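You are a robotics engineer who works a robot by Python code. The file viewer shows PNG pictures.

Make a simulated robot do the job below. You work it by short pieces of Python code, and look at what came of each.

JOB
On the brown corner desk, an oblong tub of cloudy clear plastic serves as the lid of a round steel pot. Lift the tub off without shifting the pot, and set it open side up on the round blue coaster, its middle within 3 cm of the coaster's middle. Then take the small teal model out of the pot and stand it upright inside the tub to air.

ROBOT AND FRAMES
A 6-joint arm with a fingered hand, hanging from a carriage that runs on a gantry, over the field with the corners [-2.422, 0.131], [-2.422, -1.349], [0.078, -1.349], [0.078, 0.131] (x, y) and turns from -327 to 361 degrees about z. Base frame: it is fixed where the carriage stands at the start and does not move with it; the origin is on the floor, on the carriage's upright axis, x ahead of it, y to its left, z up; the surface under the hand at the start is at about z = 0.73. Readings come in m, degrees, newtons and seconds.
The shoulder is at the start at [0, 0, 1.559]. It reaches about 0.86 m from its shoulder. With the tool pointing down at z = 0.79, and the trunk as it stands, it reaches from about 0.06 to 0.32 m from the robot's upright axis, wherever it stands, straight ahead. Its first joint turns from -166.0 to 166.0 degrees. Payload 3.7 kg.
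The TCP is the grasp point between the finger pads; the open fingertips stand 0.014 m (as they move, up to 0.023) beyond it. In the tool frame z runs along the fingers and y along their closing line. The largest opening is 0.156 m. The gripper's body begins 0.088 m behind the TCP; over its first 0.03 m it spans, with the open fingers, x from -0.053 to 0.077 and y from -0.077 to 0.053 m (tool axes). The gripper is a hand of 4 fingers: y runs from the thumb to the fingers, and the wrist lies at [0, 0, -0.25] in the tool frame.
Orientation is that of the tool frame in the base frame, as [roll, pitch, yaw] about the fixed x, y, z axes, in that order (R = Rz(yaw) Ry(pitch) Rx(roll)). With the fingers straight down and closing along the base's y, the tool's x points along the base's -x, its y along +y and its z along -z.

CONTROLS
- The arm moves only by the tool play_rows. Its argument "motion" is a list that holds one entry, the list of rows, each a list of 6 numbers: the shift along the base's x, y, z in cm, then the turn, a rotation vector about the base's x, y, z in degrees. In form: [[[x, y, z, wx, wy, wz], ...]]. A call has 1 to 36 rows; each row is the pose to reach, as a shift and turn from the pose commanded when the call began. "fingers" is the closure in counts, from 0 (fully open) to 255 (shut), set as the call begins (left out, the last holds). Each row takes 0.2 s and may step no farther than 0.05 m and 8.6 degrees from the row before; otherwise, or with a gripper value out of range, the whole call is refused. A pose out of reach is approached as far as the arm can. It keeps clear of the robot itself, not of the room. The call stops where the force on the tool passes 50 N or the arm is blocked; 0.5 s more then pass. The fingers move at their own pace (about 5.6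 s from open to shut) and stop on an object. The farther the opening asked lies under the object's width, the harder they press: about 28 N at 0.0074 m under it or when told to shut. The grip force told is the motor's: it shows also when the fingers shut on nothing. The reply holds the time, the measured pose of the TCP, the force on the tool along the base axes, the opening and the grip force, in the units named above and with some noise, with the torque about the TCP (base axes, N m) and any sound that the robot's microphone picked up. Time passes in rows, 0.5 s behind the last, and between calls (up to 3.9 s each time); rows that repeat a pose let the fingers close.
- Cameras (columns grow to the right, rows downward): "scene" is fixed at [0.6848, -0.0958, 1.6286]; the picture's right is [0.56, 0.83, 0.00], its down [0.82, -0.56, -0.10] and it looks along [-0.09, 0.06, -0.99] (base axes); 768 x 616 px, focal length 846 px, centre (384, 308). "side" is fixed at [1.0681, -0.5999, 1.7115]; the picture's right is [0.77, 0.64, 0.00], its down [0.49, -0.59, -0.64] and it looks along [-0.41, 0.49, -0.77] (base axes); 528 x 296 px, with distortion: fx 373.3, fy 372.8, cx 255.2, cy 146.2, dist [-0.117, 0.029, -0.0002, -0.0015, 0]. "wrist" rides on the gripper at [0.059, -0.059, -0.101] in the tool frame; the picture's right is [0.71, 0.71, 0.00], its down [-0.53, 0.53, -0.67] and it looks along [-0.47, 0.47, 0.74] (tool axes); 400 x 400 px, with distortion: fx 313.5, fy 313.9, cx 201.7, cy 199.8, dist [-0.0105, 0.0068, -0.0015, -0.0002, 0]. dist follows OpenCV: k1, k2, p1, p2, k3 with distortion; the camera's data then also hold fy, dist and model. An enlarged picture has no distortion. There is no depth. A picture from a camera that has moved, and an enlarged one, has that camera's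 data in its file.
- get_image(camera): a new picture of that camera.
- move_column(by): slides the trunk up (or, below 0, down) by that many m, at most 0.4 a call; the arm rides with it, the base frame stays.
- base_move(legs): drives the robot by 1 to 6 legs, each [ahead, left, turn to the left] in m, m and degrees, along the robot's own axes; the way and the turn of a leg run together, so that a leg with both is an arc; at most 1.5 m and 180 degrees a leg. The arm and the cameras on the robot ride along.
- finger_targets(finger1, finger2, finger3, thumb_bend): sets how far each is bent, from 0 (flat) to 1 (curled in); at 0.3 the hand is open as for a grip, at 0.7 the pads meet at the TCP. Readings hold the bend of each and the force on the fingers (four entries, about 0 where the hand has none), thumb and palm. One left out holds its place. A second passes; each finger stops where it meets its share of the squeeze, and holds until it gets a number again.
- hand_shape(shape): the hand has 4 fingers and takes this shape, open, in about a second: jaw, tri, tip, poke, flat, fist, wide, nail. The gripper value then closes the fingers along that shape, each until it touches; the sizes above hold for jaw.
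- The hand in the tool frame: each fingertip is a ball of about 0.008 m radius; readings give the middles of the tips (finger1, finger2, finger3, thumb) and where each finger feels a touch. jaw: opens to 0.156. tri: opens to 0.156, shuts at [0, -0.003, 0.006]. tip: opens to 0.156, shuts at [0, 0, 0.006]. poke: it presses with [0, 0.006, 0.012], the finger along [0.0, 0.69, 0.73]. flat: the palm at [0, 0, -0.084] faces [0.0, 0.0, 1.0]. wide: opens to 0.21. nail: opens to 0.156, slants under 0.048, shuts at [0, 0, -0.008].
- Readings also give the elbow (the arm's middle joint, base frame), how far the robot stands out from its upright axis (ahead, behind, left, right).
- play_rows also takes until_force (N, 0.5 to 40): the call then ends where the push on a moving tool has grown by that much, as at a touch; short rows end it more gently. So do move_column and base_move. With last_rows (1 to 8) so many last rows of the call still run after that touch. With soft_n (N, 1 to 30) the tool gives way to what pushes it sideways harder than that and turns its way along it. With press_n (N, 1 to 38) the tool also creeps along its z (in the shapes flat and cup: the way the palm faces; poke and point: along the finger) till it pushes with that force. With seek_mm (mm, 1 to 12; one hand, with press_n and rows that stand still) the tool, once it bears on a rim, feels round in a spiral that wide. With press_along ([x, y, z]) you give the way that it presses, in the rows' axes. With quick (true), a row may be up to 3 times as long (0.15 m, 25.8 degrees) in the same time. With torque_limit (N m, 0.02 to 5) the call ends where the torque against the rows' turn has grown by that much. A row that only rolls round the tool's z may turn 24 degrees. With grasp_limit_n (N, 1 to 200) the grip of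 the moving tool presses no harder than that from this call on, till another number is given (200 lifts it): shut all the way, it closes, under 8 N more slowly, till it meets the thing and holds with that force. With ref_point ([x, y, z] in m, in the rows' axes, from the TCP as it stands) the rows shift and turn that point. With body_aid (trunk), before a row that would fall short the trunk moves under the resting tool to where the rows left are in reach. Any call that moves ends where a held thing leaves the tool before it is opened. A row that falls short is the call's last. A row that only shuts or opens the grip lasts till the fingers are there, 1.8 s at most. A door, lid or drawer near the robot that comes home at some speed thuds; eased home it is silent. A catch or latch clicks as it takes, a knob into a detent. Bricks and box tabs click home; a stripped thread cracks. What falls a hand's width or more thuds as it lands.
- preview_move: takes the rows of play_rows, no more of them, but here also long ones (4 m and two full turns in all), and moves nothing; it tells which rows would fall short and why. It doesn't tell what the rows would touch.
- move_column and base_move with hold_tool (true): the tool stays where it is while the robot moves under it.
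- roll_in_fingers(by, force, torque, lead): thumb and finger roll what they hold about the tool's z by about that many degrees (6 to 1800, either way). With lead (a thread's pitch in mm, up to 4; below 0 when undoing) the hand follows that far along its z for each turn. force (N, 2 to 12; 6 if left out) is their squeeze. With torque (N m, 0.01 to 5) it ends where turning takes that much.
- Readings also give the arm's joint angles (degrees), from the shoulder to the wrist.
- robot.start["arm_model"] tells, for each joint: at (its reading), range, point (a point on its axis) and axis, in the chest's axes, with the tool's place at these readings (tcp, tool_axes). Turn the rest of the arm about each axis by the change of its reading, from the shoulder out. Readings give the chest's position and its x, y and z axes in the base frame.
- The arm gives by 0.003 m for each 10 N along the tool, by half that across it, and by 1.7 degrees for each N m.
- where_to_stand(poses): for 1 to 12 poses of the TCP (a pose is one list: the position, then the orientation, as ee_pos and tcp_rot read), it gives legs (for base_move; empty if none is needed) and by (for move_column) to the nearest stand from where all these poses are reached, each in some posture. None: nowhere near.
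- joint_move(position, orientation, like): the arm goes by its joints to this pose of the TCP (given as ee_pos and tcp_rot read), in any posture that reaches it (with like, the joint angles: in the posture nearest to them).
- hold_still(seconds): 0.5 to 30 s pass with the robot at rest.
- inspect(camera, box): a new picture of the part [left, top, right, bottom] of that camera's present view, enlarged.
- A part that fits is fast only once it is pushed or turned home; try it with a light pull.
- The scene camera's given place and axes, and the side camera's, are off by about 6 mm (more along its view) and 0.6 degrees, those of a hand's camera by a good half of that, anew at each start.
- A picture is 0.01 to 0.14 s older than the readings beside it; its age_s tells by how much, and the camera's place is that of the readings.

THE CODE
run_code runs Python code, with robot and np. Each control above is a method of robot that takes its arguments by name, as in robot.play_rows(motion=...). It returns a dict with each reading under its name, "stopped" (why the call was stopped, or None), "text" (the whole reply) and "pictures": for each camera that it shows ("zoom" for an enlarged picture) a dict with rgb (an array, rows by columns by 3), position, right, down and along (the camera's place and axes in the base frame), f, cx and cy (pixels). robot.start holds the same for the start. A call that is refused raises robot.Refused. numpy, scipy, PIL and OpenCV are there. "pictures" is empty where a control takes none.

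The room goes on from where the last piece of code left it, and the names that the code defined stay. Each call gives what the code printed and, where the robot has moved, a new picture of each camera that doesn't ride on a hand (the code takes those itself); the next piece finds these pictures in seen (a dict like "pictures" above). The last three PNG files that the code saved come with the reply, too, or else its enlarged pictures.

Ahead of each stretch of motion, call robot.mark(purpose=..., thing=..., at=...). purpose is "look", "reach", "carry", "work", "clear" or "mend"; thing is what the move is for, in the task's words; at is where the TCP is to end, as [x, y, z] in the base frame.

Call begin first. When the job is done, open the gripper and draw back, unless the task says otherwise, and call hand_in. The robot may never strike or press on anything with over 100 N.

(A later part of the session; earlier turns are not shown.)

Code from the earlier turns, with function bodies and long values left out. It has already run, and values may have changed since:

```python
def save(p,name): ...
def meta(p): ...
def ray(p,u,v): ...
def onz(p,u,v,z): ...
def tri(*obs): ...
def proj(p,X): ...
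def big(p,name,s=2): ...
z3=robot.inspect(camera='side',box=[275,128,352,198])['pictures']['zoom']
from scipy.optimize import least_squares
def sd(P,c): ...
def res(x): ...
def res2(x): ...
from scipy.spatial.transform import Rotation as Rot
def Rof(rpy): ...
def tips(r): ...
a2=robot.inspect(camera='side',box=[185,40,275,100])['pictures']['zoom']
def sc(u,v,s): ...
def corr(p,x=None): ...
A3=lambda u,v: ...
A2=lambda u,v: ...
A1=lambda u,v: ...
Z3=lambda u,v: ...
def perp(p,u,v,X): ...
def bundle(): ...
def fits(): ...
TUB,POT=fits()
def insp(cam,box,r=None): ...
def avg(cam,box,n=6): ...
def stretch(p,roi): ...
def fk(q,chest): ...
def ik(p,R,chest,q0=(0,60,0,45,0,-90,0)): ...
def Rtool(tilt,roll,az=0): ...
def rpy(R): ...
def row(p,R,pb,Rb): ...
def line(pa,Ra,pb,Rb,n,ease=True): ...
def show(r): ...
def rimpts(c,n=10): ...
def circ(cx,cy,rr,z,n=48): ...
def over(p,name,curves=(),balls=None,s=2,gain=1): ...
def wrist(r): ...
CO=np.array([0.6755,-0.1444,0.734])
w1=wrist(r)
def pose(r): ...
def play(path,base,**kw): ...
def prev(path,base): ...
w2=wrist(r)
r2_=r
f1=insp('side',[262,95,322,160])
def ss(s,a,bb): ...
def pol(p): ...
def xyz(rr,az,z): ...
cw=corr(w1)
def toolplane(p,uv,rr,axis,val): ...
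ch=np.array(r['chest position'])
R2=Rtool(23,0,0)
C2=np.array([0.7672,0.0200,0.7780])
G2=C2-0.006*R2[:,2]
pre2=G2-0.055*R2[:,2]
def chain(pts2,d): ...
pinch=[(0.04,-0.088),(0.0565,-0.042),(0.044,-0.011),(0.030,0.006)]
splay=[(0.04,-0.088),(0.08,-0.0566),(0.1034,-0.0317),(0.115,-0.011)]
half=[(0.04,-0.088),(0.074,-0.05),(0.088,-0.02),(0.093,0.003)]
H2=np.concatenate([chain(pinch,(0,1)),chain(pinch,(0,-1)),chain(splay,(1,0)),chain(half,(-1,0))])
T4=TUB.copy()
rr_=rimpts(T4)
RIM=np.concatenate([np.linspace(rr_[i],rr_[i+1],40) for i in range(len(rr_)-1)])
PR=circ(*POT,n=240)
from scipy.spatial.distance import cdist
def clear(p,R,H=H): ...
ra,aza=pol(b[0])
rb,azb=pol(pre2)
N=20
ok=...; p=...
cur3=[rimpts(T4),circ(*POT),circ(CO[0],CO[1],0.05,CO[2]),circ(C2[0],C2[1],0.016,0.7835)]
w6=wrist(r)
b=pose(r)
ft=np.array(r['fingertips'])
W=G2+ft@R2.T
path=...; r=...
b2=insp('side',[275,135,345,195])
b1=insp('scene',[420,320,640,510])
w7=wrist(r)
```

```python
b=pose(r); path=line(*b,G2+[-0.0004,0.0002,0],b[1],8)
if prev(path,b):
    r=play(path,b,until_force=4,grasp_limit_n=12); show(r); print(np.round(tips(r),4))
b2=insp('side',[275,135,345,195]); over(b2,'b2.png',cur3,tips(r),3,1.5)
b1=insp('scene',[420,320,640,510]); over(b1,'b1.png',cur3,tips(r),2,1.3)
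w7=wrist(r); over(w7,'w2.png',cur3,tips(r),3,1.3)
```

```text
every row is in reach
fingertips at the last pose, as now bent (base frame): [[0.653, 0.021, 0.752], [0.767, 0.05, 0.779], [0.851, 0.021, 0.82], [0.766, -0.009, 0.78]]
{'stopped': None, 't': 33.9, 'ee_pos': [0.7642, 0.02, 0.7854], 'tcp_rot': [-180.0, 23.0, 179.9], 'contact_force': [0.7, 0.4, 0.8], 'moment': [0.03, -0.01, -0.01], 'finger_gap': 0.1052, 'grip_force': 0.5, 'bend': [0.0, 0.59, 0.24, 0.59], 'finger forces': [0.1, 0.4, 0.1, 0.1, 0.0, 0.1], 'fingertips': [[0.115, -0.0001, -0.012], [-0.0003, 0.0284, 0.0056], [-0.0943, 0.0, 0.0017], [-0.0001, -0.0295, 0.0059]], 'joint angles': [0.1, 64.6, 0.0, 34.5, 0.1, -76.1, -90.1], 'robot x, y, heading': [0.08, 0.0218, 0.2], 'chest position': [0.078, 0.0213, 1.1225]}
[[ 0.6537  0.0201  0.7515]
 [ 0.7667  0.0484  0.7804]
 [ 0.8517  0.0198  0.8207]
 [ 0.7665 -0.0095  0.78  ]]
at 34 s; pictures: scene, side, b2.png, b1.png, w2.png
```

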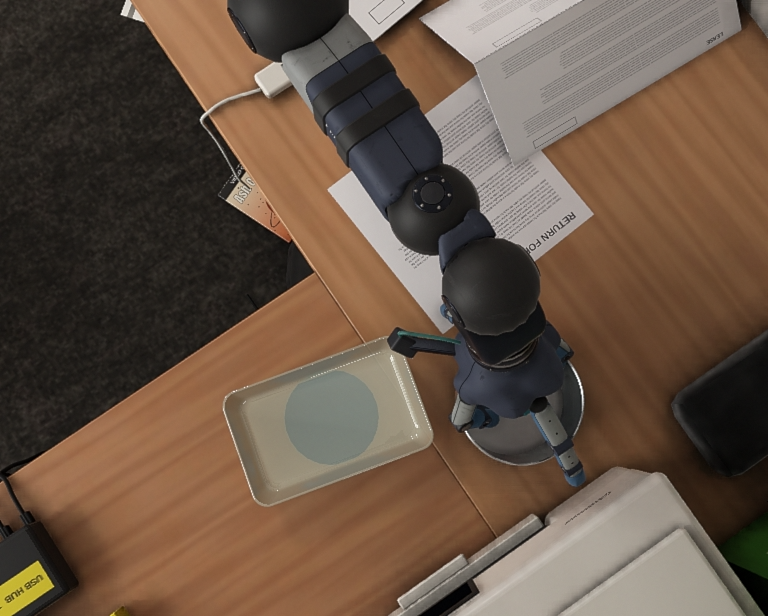

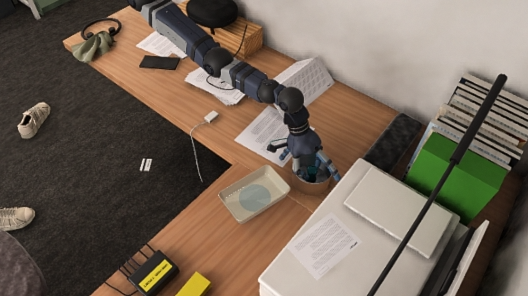

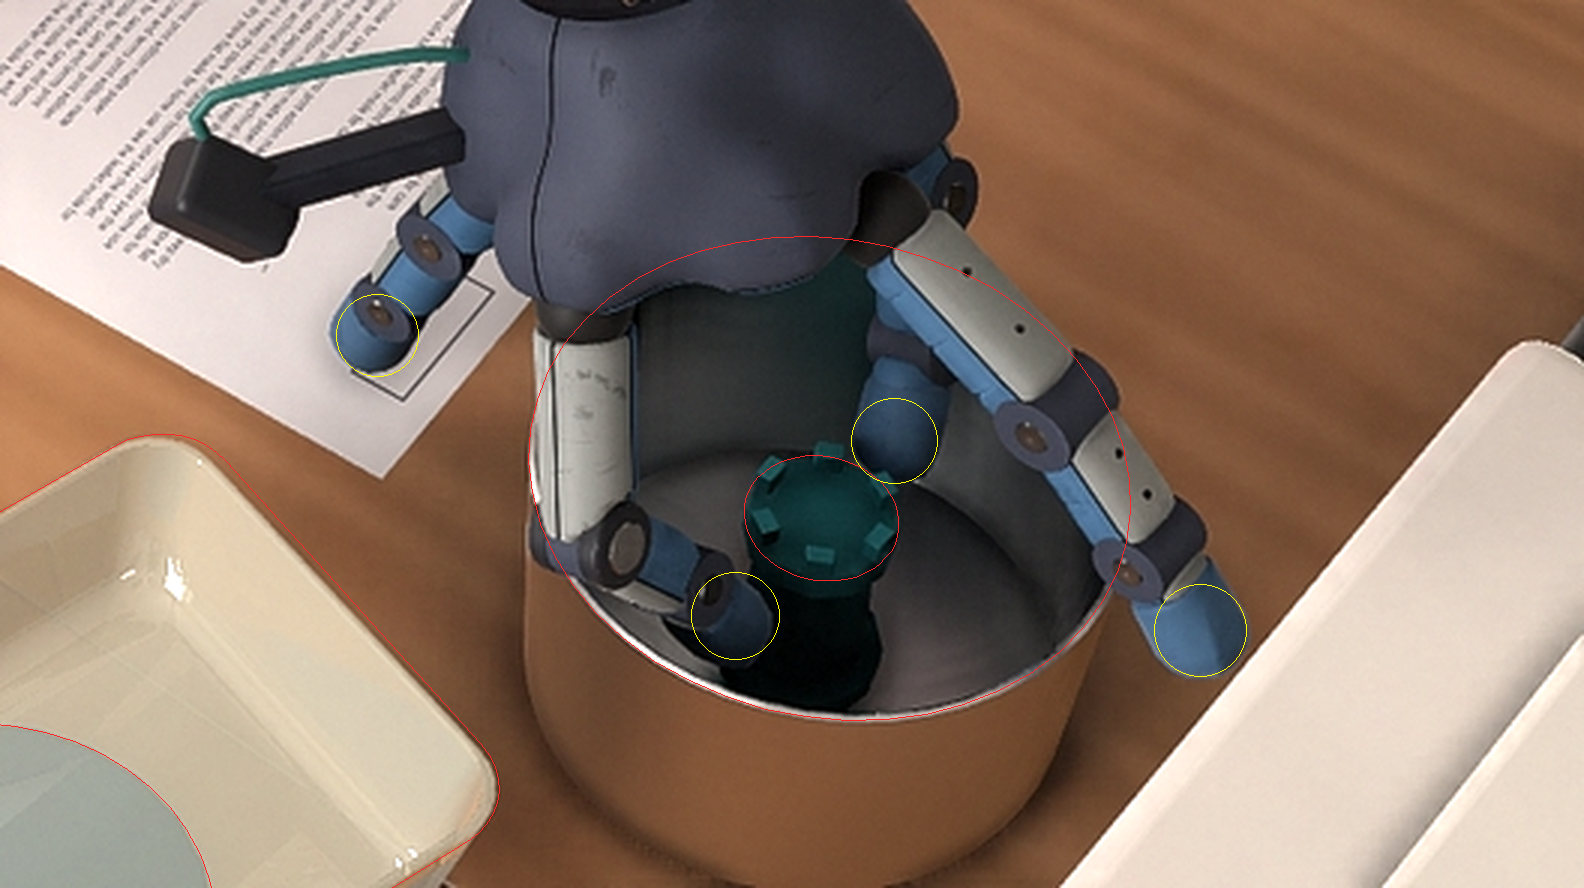

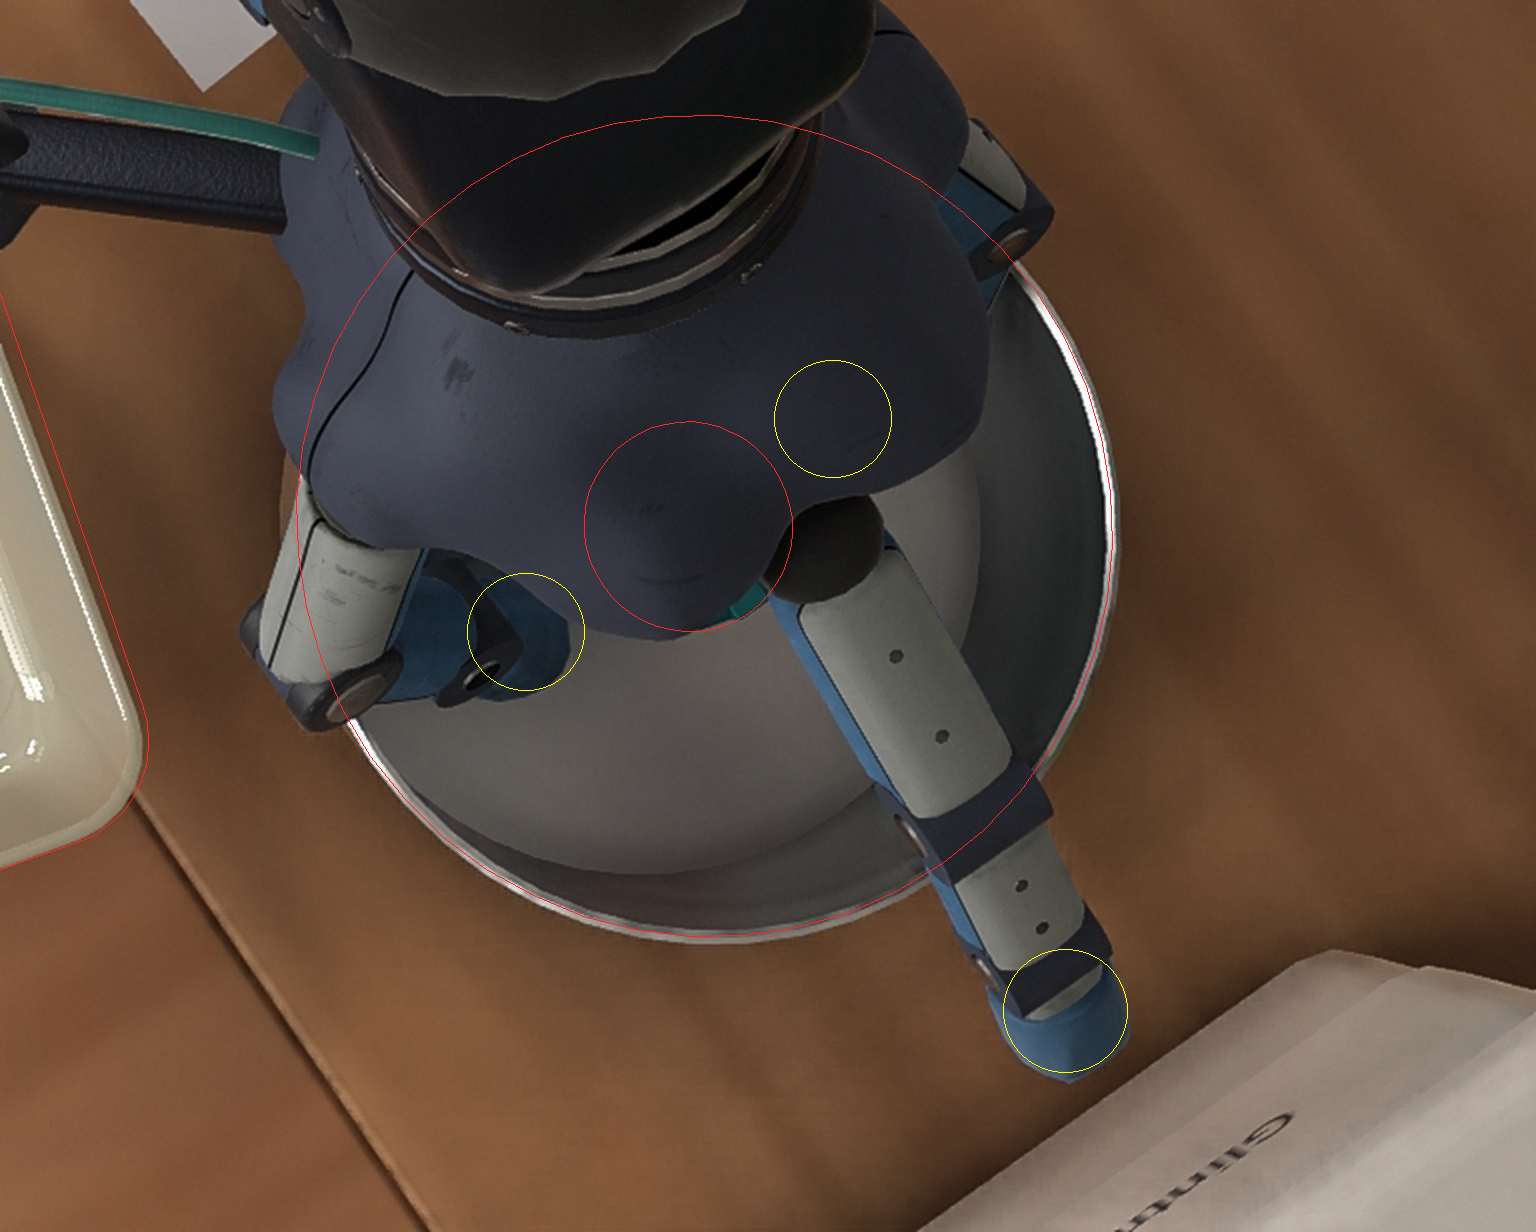

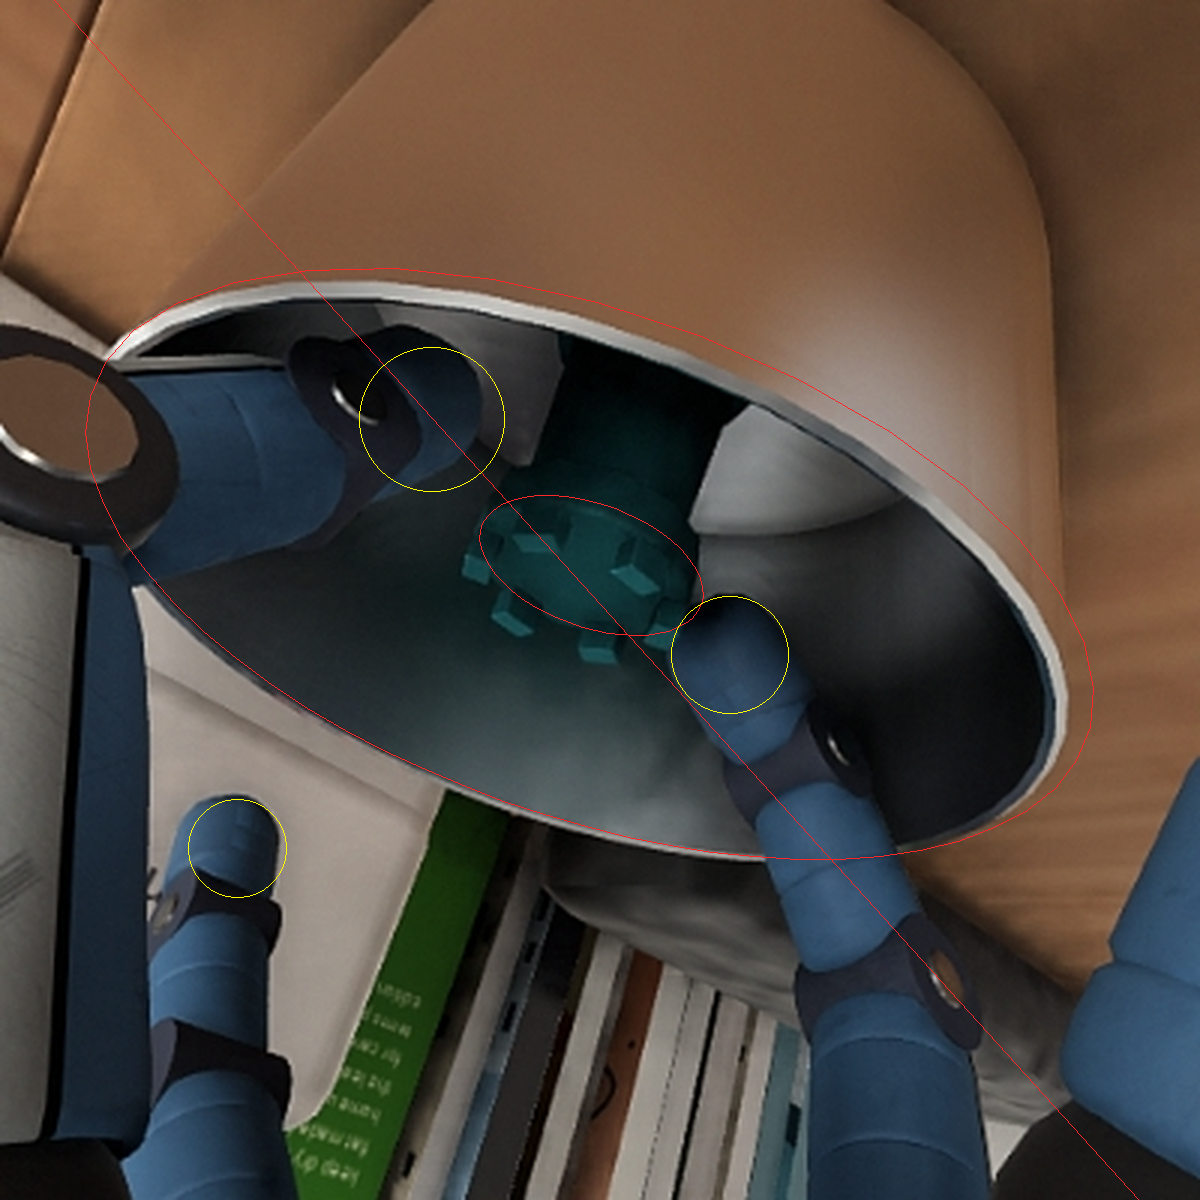

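```python
print(r.get('touch'))
r=robot.finger_targets(finger2=0.7,thumb_bend=0.7); show(r); print(r.get('touch')); print(np.round(tips(r),4))
b2=insp('side',[275,135,345,195]); over(b2,'b2.png',cur3[1::2],None,3,1.8)
w8=wrist(r); over(w8,'w2.png',[],None,3,1.8)
```

```text
[None, [0.0028, 0.0573, -0.0187], None, None]
{'stopped': None, 't': 35.2, 'ee_pos': [0.7654, 0.0197, 0.786], 'tcp_rot': [-180.0, 23.0, 179.9], 'contact_force': [-0.5, -0.9, 2.5], 'moment': [-0.01, 0.01, -0.06], 'finger_gap': 0.1032, 'grip_force': 2.9, 'bend': [0.0, 0.59, 0.24, 0.69], 'finger forces': [0.0, 3.0, 0.1, 0.0, 3.1, 0.0], 'fingertips': [[0.115, -0.0001, -0.012], [-0.0002, 0.0275, 0.0098], [-0.0943, 0.0, 0.0017], [-0.0005, -0.0172, 0.0102]], 'joint angles': [0.1, 64.5, 0.0, 34.8, 0.2, -76.2, -90.2], 'robot x, y, heading': [0.08, 0.0218, 0.2], 'chest position': [0.078, 0.0213, 1.1226]}
[None, [-0.0009, 0.0205, 0.0104], None, [0.0001, -0.0116, 0.0089]]
[[0.6549 0.0198 0.7521]
 [0.7695 0.0472 0.7771]
 [0.8529 0.0195 0.8213]
 [0.7698 0.0025 0.7768]]
at 35 s; pictures: scene, side, b2.png, w2.png
```

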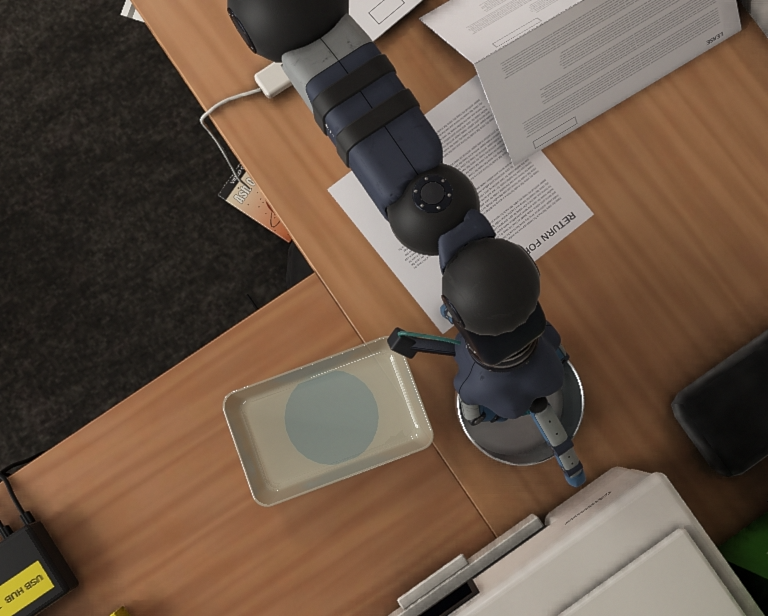

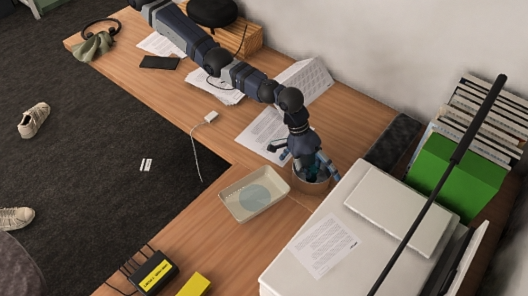

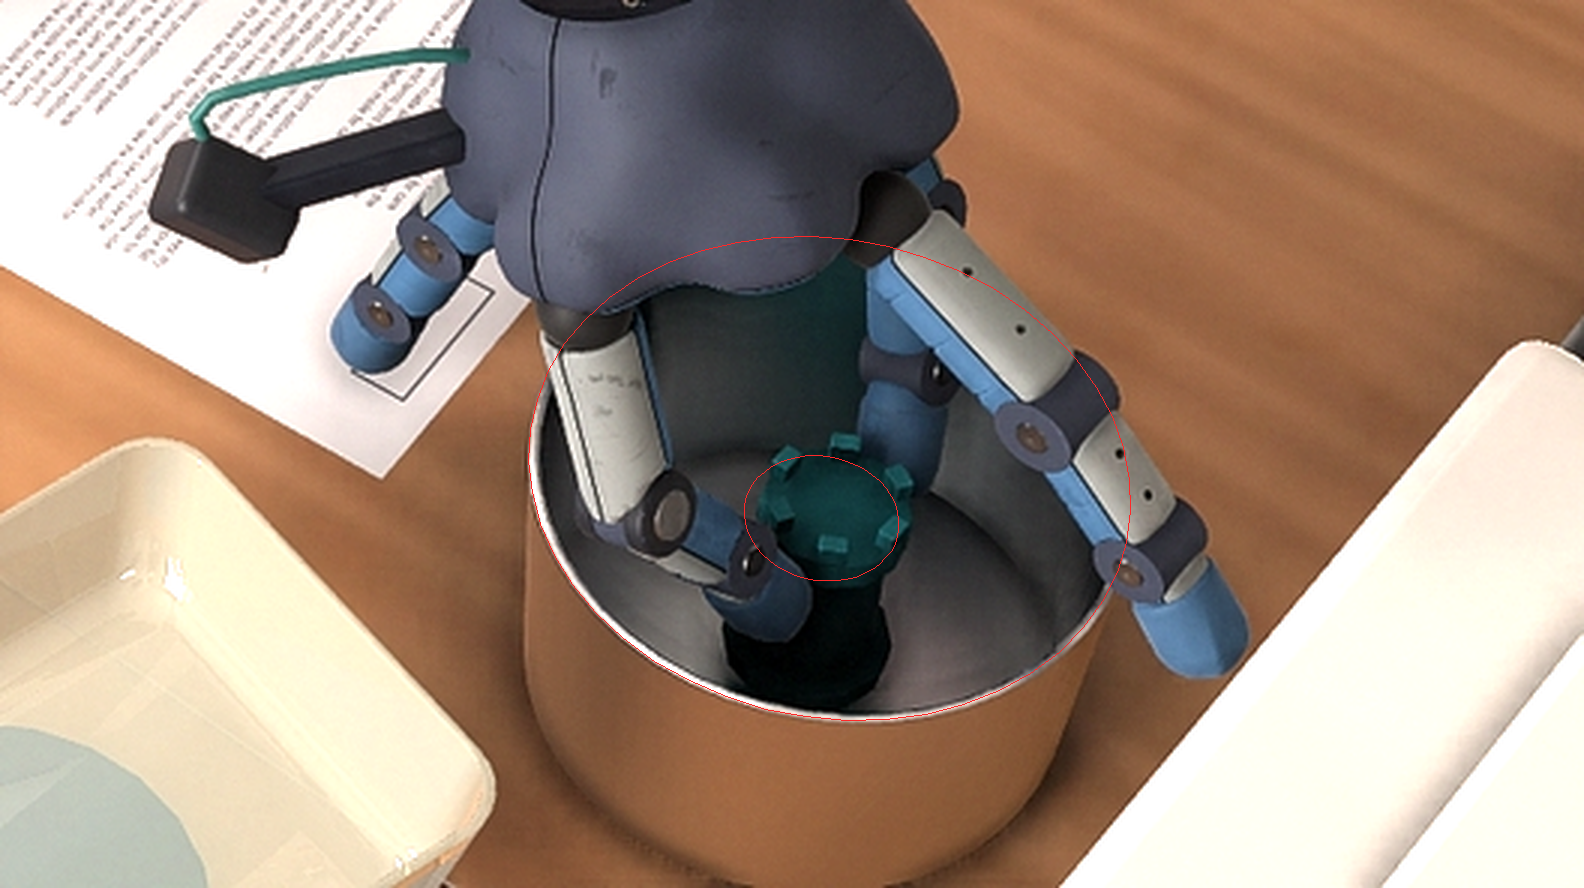

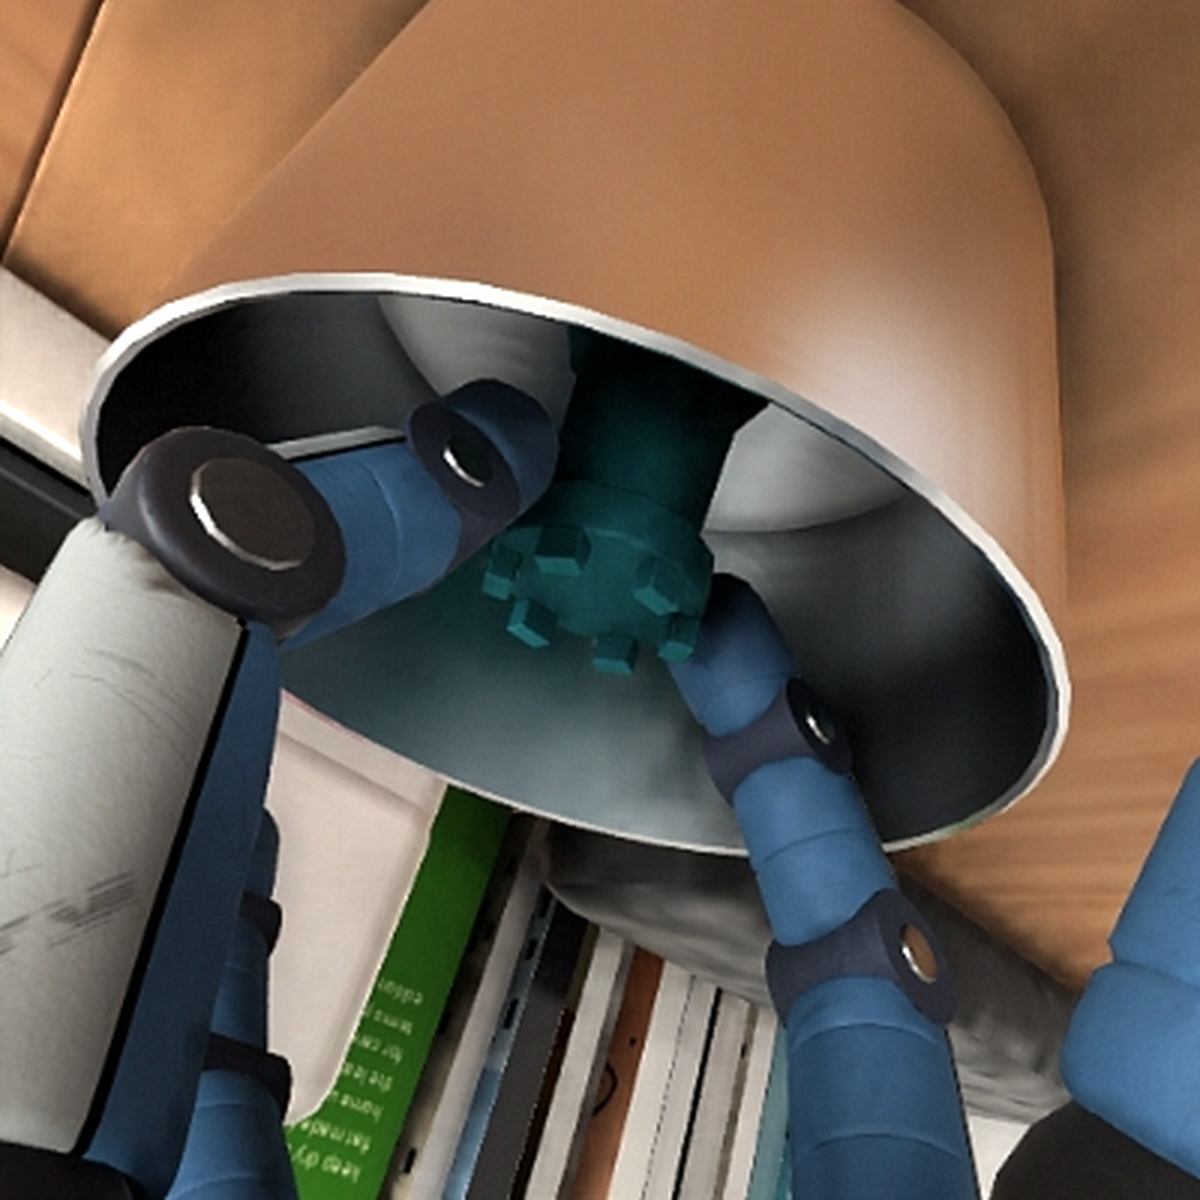

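```python
g=robot.get_image(camera='wrist'); print(g['text'][:700])
ff=g.get('finger forces') or r['finger forces']
if g.get('ee_pos') is not None: r=g
Pg2=np.array(r['ee_pos']); ft_g=np.array(r['fingertips'])
if min(ff[1],ff[4])>2.5:
    robot.mark(purpose='carry',thing='small teal model',at=[0.671,-0.148,0.789])
    b=pose(r); path=line(*b,b[0]+[-0.012,-0.003,0.086],b[1],9)
    r=play(path,b); show(r); print(r.get('touch'))
    u2=insp('side',[275,125,345,190]); over(u2,'b2.png',cur3[1:2],None,3,1.8)
    w9=wrist(r); over(w9,'w2.png',[],None,3,1.5); r9=r
```

```text
taken
{'stopped': None, 't': 37.4, 'ee_pos': [0.7511, 0.0169, 0.8718], 'tcp_rot': [-179.9, 23.1, 179.9], 'contact_force': [-0.9, -0.6, -0.4], 'moment': [0.01, -0.02, -0.02], 'finger_gap': 0.1016, 'grip_force': 6.4, 'bend': [0.0, 0.55, 0.24, 0.71], 'finger forces': [0.1, 6.2, 0.0, 0.0, 6.8, 0.0], 'fingertips': [[0.115, -0.0001, -0.012], [-0.0005, 0.0327, 0.0124], [-0.0943, 0.0, 0.0017], [-0.0003, -0.0057, 0.005]], 'joint angles': [5.4, 71.3, 0.0, 39.6, -43.6, -87.2, -51.3], 'robot x, y, heading': [0.08, 0.0218, 0.2], 'chest position': [0.0778, 0.0213, 1.1226]}
[None, [-0.0015, 0.0279, 0.0108], None, [0.0007, -0.001, 0.0056]]
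at 37 s; pictures: scene, side, b2.png, w2.png
```

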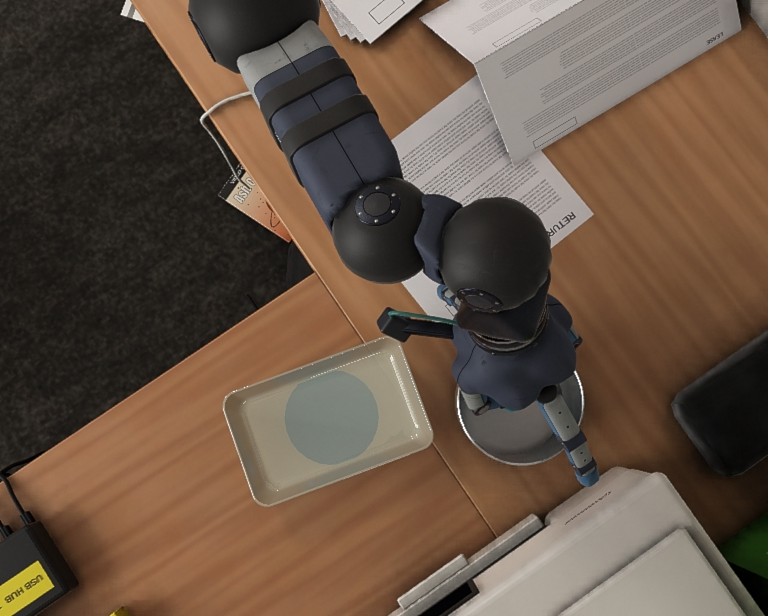

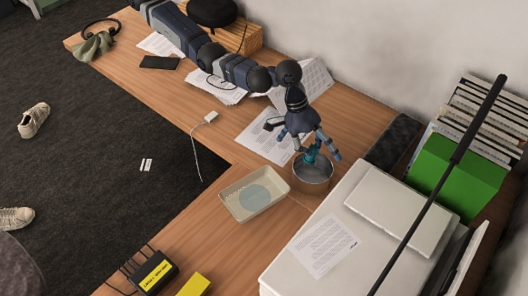

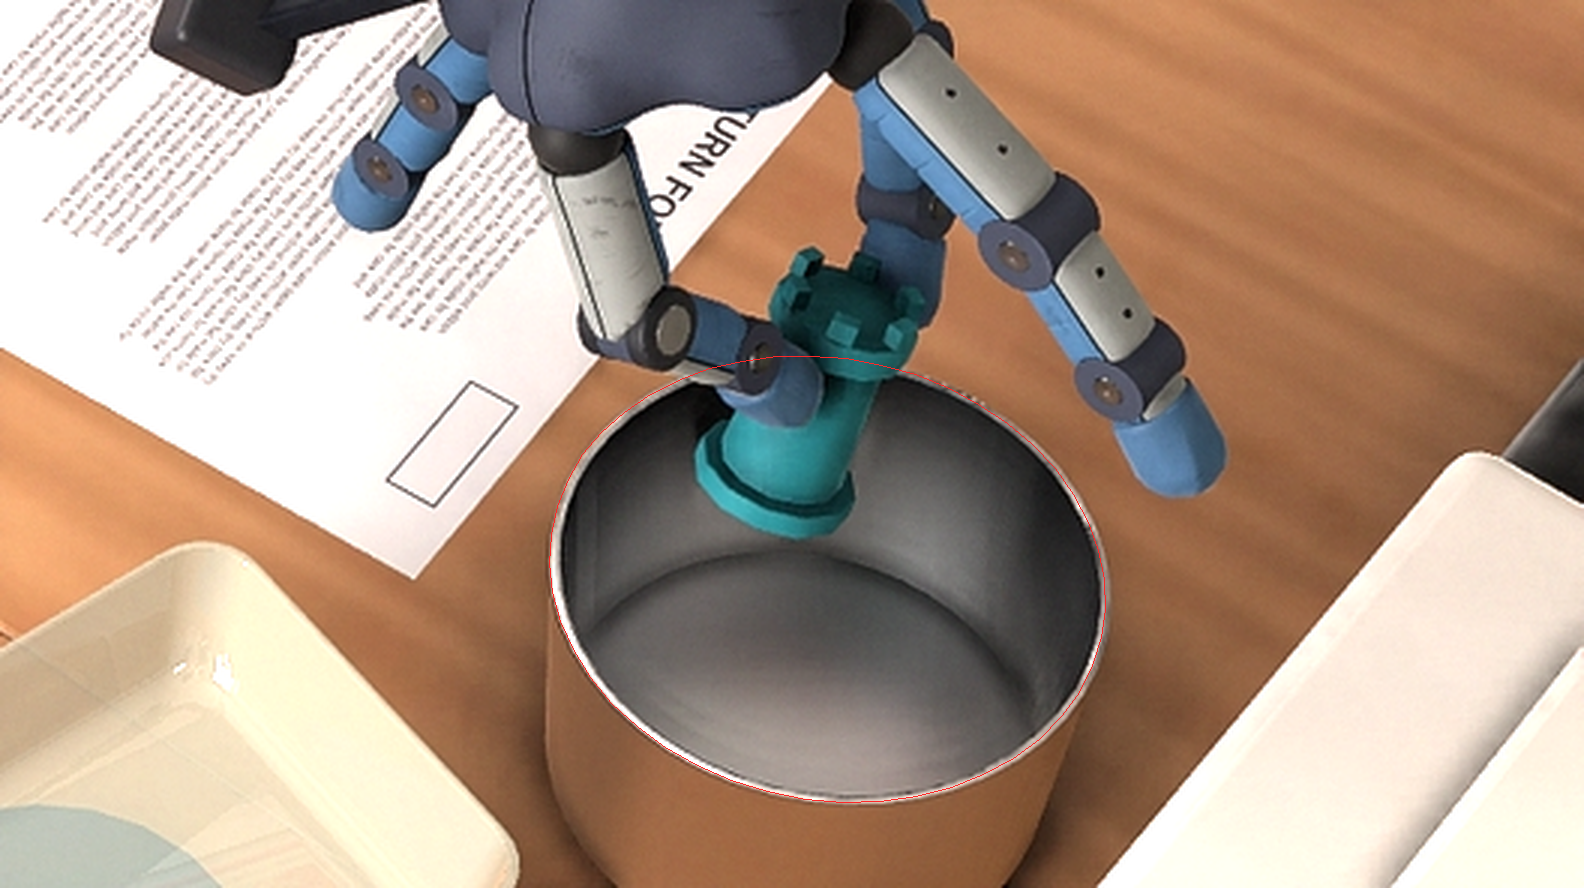

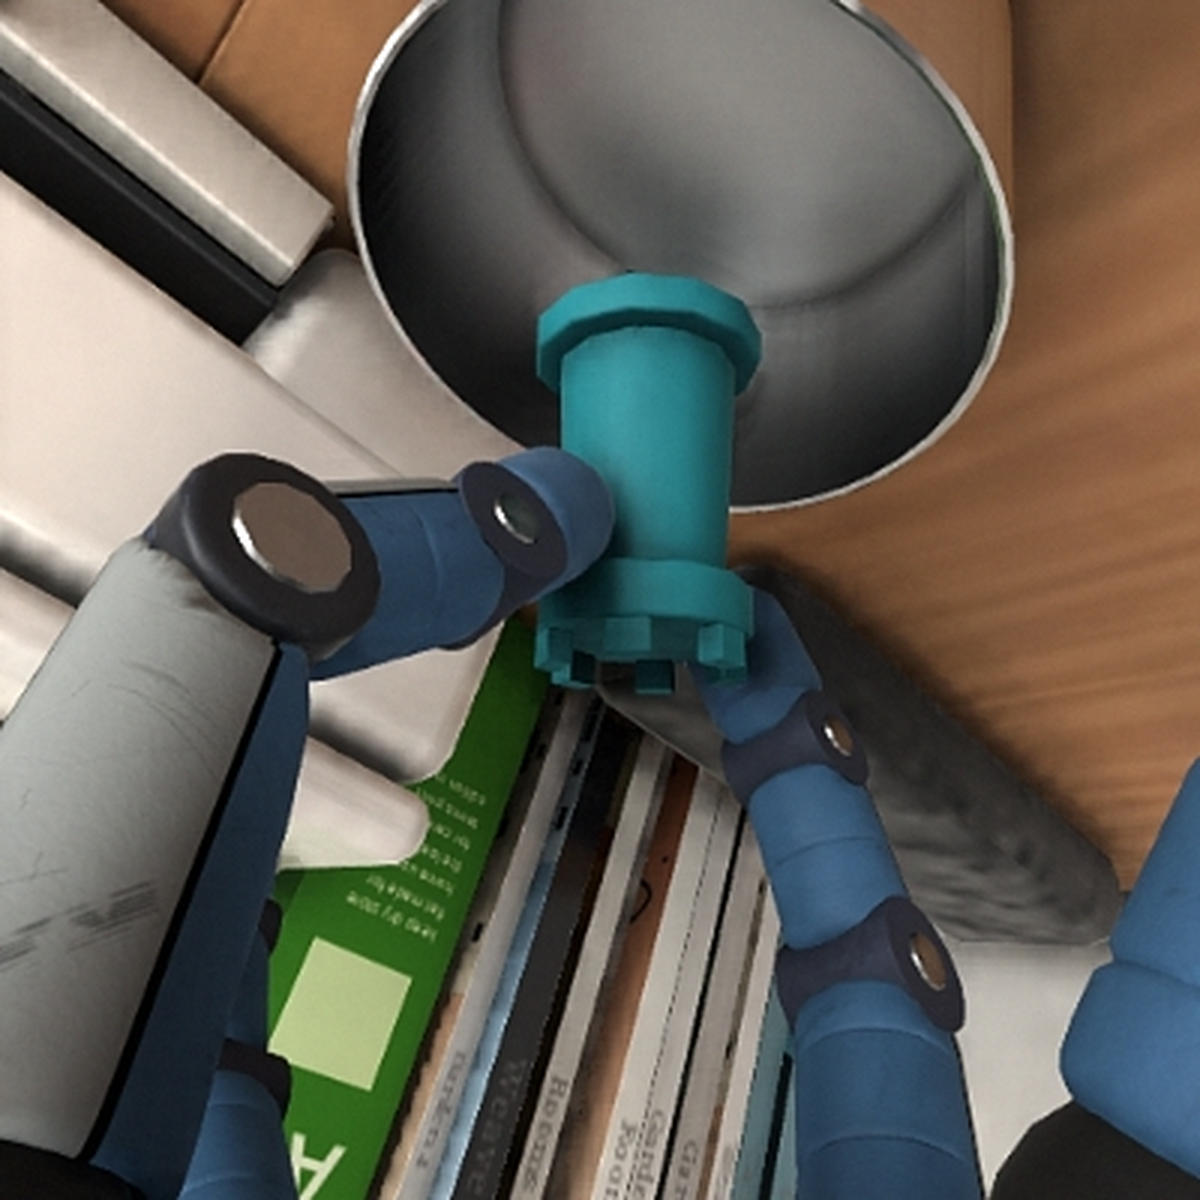

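```python
u3=insp('side',[298,138,328,168]); over(u3,'b2.png',[],None,3,1.8)
u4=insp('wrist',[140,80,300,240],r); over(u4,'w2.png',[],None,3,1.6)
print(np.round(tips(r),4))
```

```text
[[0.6406 0.017  0.8377]
 [0.7565 0.0496 0.8605]
 [0.8385 0.0167 0.9072]
 [0.7533 0.0112 0.8673]]
at 37 s; pictures: b2.png, w2.png
```

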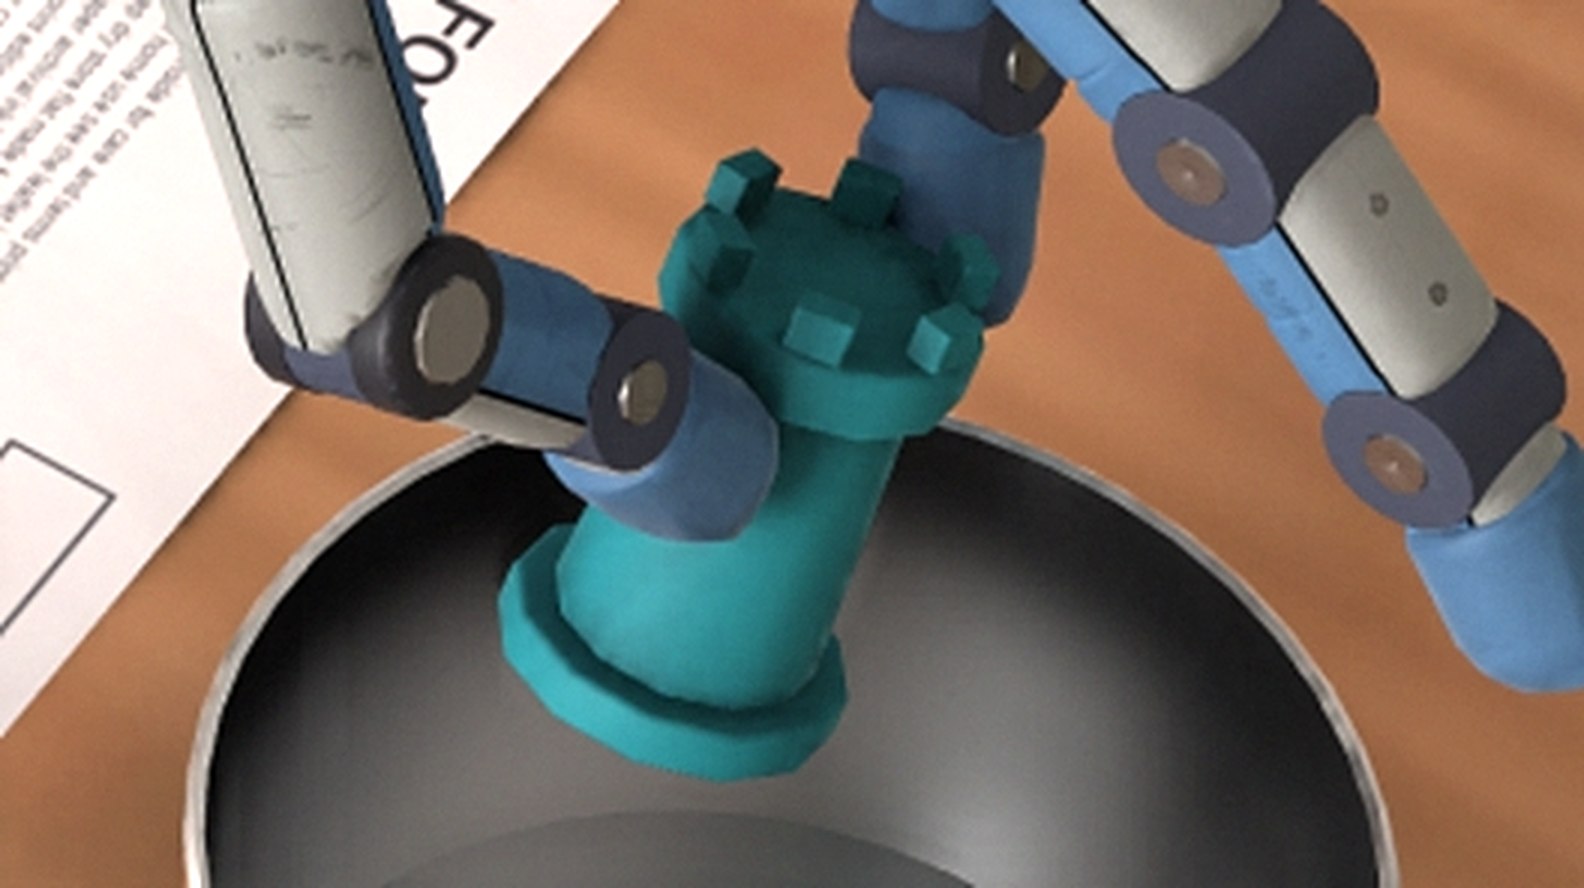

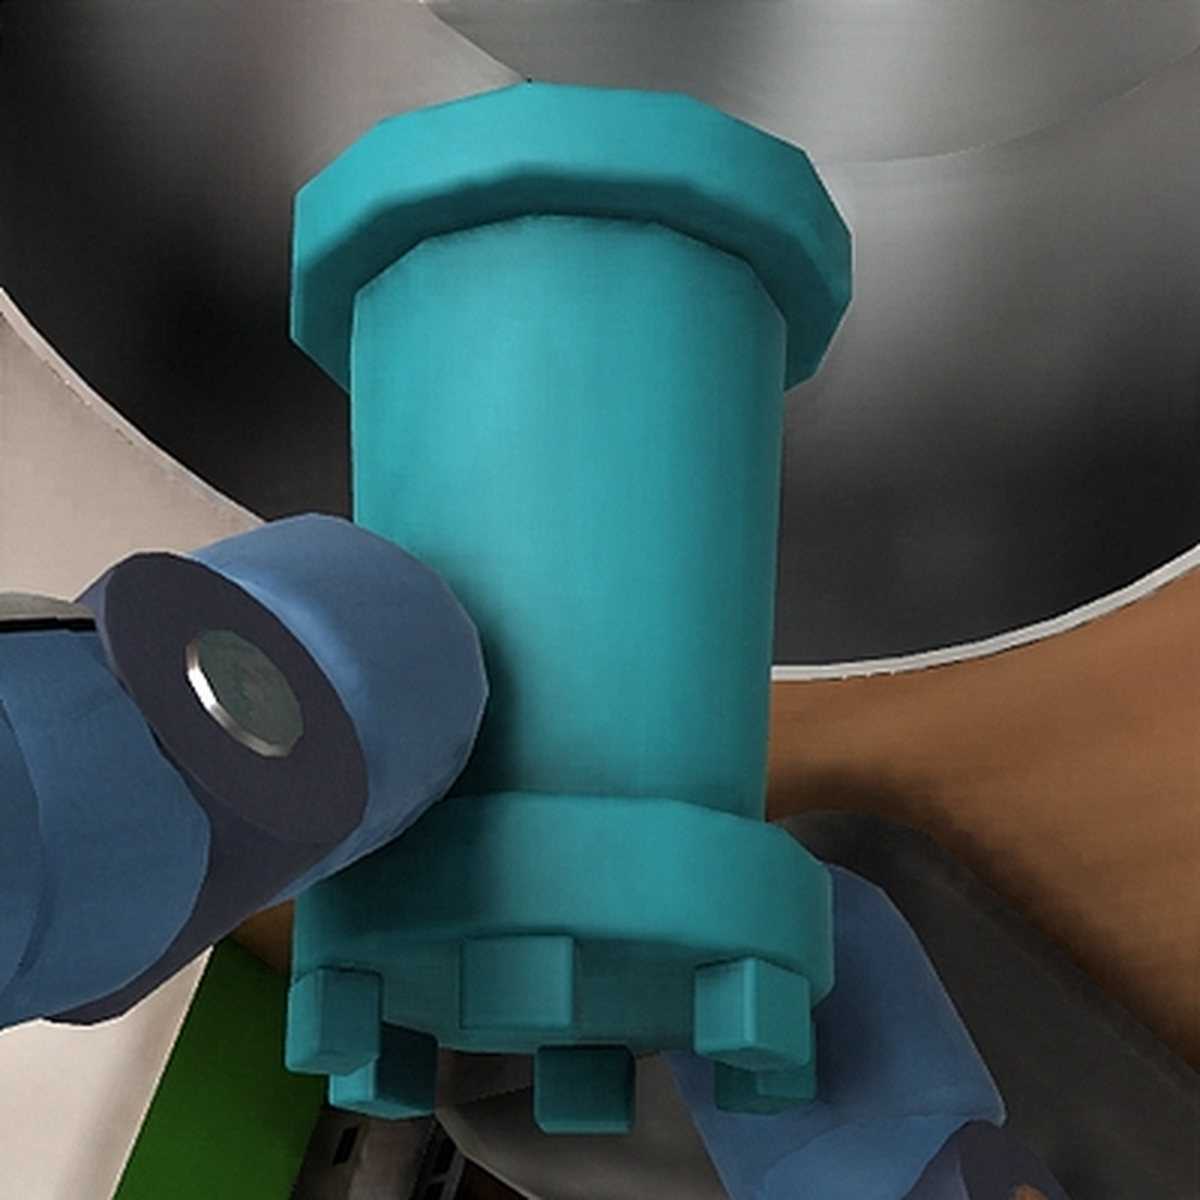

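```python
def mp(a,rr,h): return np.array([rr*np.cos(np.radians(a)),rr*np.sin(np.radians(a)),h])
HT=0.0557
obsS=[(mp(a,0.0135,HT),uv) for a,uv in [(120,(873,173)),(60,(974,256)),(0,(953,321)),(-60,(826,312)),(-120,(723,231)),(180,(751,170))]]+[(mp(a,0.018,0),uv) for a,uv in [(-60,(633,763)),(-30,(725,781)),(0,(797,767)),(-90,(549,716)),(-120,(503,655))]]
obsW=[(mp(a,0.0135,HT),uv) for a,uv in [(-120,(520,1036)),(-60,(334,1057)),(180,(752,1052)),(0,(382,1108)),(60,(586,1128)),(120,(765,1105))]]+[(mp(a,0.018,0),uv) for a,uv in [(-120,(531,81)),(-150,(687,94)),(180,(806,150)),(150,(852,235)),(-90,(383,119)),(-60,(297,191))]]
def fitT(sets,x0):
    def f(x):
        R=Rot.from_rotvec(x[3:]).as_matrix(); return np.concatenate([perp(corr(p),*sc(*uv,3),x[:3]+R@X)*1000 for p,ob in sets for X,uv in ob])
    s=least_squares(f,x0); R=Rot.from_rotvec(s.x[3:]).as_matrix()
    print(np.round(s.x[:3],4),'axis',np.round(R[:,2],3),'lean',round(np.degrees(np.arccos(R[2,2])),1),'rms',round(np.sqrt(np.mean(s.fun**2)*3),2)); return s.x[:3],R
x0=[0.755,0.02,0.82,-0.3,0,0]
fitT([(u3,obsS)],x0); fitT([(u4,obsW)],x0); Pt,Rt=fitT([(u3,obsS),(u4,obsW)],x0)
P9,R9=pose(r9); foot_t=R9.T@(Pt-P9); ax_t=R9.T@Rt[:,2]; Rt_t=R9.T@Rt; print(foot_t,ax_t)
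```

```text
[0.7492 0.0213 0.8157] axis [0.047 0.328 0.943] lean 19.4 rms 0.39
[0.7561 0.015  0.8238] axis [0.021 0.352 0.936] lean 20.7 rms 0.25
[0.7537 0.0136 0.8257] axis [0.027 0.348 0.937] lean 20.4 rms 0.8
[ 0.01570835 -0.00320781  0.04345095] [-0.39224787  0.34608812 -0.85227028]
at 37 s; pictures: none, as the robot has not moved
```

```python
ch=np.array(r['chest position']); qn=np.array(r['joint angles']); print('fk check',np.round(fk(qn,ch)[0]-P9,4),np.round(np.degrees(Rot.from_matrix(fk(qn,ch)[1]@R9.T).as_rotvec()),2))
T4[:2]=[0.6760,-0.1462]; rr_=rimpts(T4); RIM=np.concatenate([np.linspace(rr_[i],rr_[i+1],40) for i in range(len(rr_)-1)])
ax=Rt[:,2]; v=np.cross(ax,[0,0,1]); Rup=Rot.from_rotvec(v/np.linalg.norm(v)*np.arccos(ax[2])).as_matrix()@R9
H3=np.concatenate([chain([(0.04,-0.088),(0.05,-0.039),(0.042,-0.006),(0.0327,0.0124)],(0,1)),chain([(0.04,-0.088),(0.047,-0.039),(0.02,-0.012),(0.0057,0.005)],(0,-1)),chain(splay,(1,0)),chain(half,(-1,0)),[[0.07,-0.07,-0.10],[0.08,-0.08,-0.115]]])
FOOT=np.array([0.6745,-0.1455,0.7365])
def smin(q):
    p0,Ra=fk(q,ch); J=[]
    for i in (0,1,3,4,5,6):
        d=np.array(q,float); d[i]+=0.01; p,Rb=fk(d,ch); J.append(np.r_[p-p0,0.3*Rot.from_matrix(Rb@Ra.T).as_rotvec()]/np.radians(0.01))
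    return round(np.linalg.svd(np.array(J))[1][-1]*np.sign(np.linalg.det(np.array(J))),4)
print('now',smin(qn))
for psi in range(0,-90,-10):
    R=Rot.from_euler('z',psi,degrees=True).as_matrix()@Rup; p=FOOT-R@foot_t
    print(psi,np.round(p,3),clear(p,R,H3))
    for dz in (0.05,0):
        sols={}
        for q5 in (-70,-35,0,35,70):
            q,e=ik(p+[0,0,dz],R,ch,(15,50,0,70,q5,-90,-60-q5))
            if e<0.5: sols[round(q[4])]=q
        print('    ',dz,[(list(q[[0,1,3,4,5,6]]),smin(q)) for q in sols.values()])
```

```text
fk check [ 0.0012 -0.0002 -0.0003] [-0.03  0.09 -0.02]
now -0.0256
0 [ 0.671 -0.158  0.781] [0.0236 0.0996 0.1106 0.0055]
     0.05 [([35.3, 75.2, 17.3, -76.4, -59.1, -43.9], -0.028)]
     0 [([35.0, 69.9, 17.6, -68.3, -57.6, -53.0], -0.0265)]
-10 [ 0.668 -0.158  0.781] [0.0244 0.0971 0.1162 0.0055]
     0.05 []
     0 [([34.5, 61.7, 38.4, -78.1, -62.0, -29.5], -0.0495)]
-20 [ 0.666 -0.156  0.781] [0.0269 0.0948 0.1242 0.0055]
     0.05 []
     0 [([33.1, 56.6, 51.3, -82.0, -66.0, -12.9], -0.0597)]
-30 [ 0.665 -0.155  0.781] [0.0225 0.0932 0.1342 0.0055]
     0.05 [([15.5, 51.2, 75.0, 60.4, -103.3, -127.7], 0.0201)]
     0 [([31.2, 53.0, 60.4, -83.4, -70.9, 0.5], -0.0593)]
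-40 [ 0.663 -0.153  0.781] [0.0168 0.0924 0.146  0.0055]
     0.05 [([15.2, 45.5, 84.2, 36.0, -100.9, -94.5], 0.0334)]
     0 [([28.8, 50.4, 66.8, -82.8, -76.7, 11.6], -0.0485)]
-50 [ 0.662 -0.151  0.781] [0.0131 0.0923 0.1592 0.0055]
     0.05 [([15.9, 42.7, 88.4, 9.5, -99.7, -60.5], 0.0399)]
     0 [([26.0, 48.3, 71.3, -79.4, -83.1, 19.5], -0.0325), ([14.2, 38.9, 84.3, 21.4, -91.8, -71.0], 0.0157), ([9.1, 46.3, 74.5, 70.9, -87.9, -116.2], -0.0175)]
-60 [ 0.661 -0.149  0.781] [0.0107 0.0924 0.1731 0.0055]
     0.05 [([17.1, 42.9, 88.2, -17.5, -100.2, -26.3], 0.0395)]
     0 [([22.2, 44.5, 77.2, -62.9, -90.4, 14.9], -0.007), ([20.5, 41.3, 81.6, -43.8, -91.8, -2.7], 0.0069), ([5.7, 49.0, 70.2, 82.5, -81.0, -116.2], -0.0381)]
-70 [ 0.661 -0.146  0.781] [0.0026 0.0856 0.1716 0.0055]
     0.05 [([17.2, 46.0, 84.0, -41.1, -102.4, 5.3], 0.0343)]
     0 []
-80 [ 0.661 -0.144  0.781] [-0.0062  0.0677  0.1694  0.0055]
     0.05 [([16.2, 50.6, 76.2, -59.6, -105.8, 33.3], 0.0263)]
     0 []
at 37 s; pictures: none, as the robot has not moved
```

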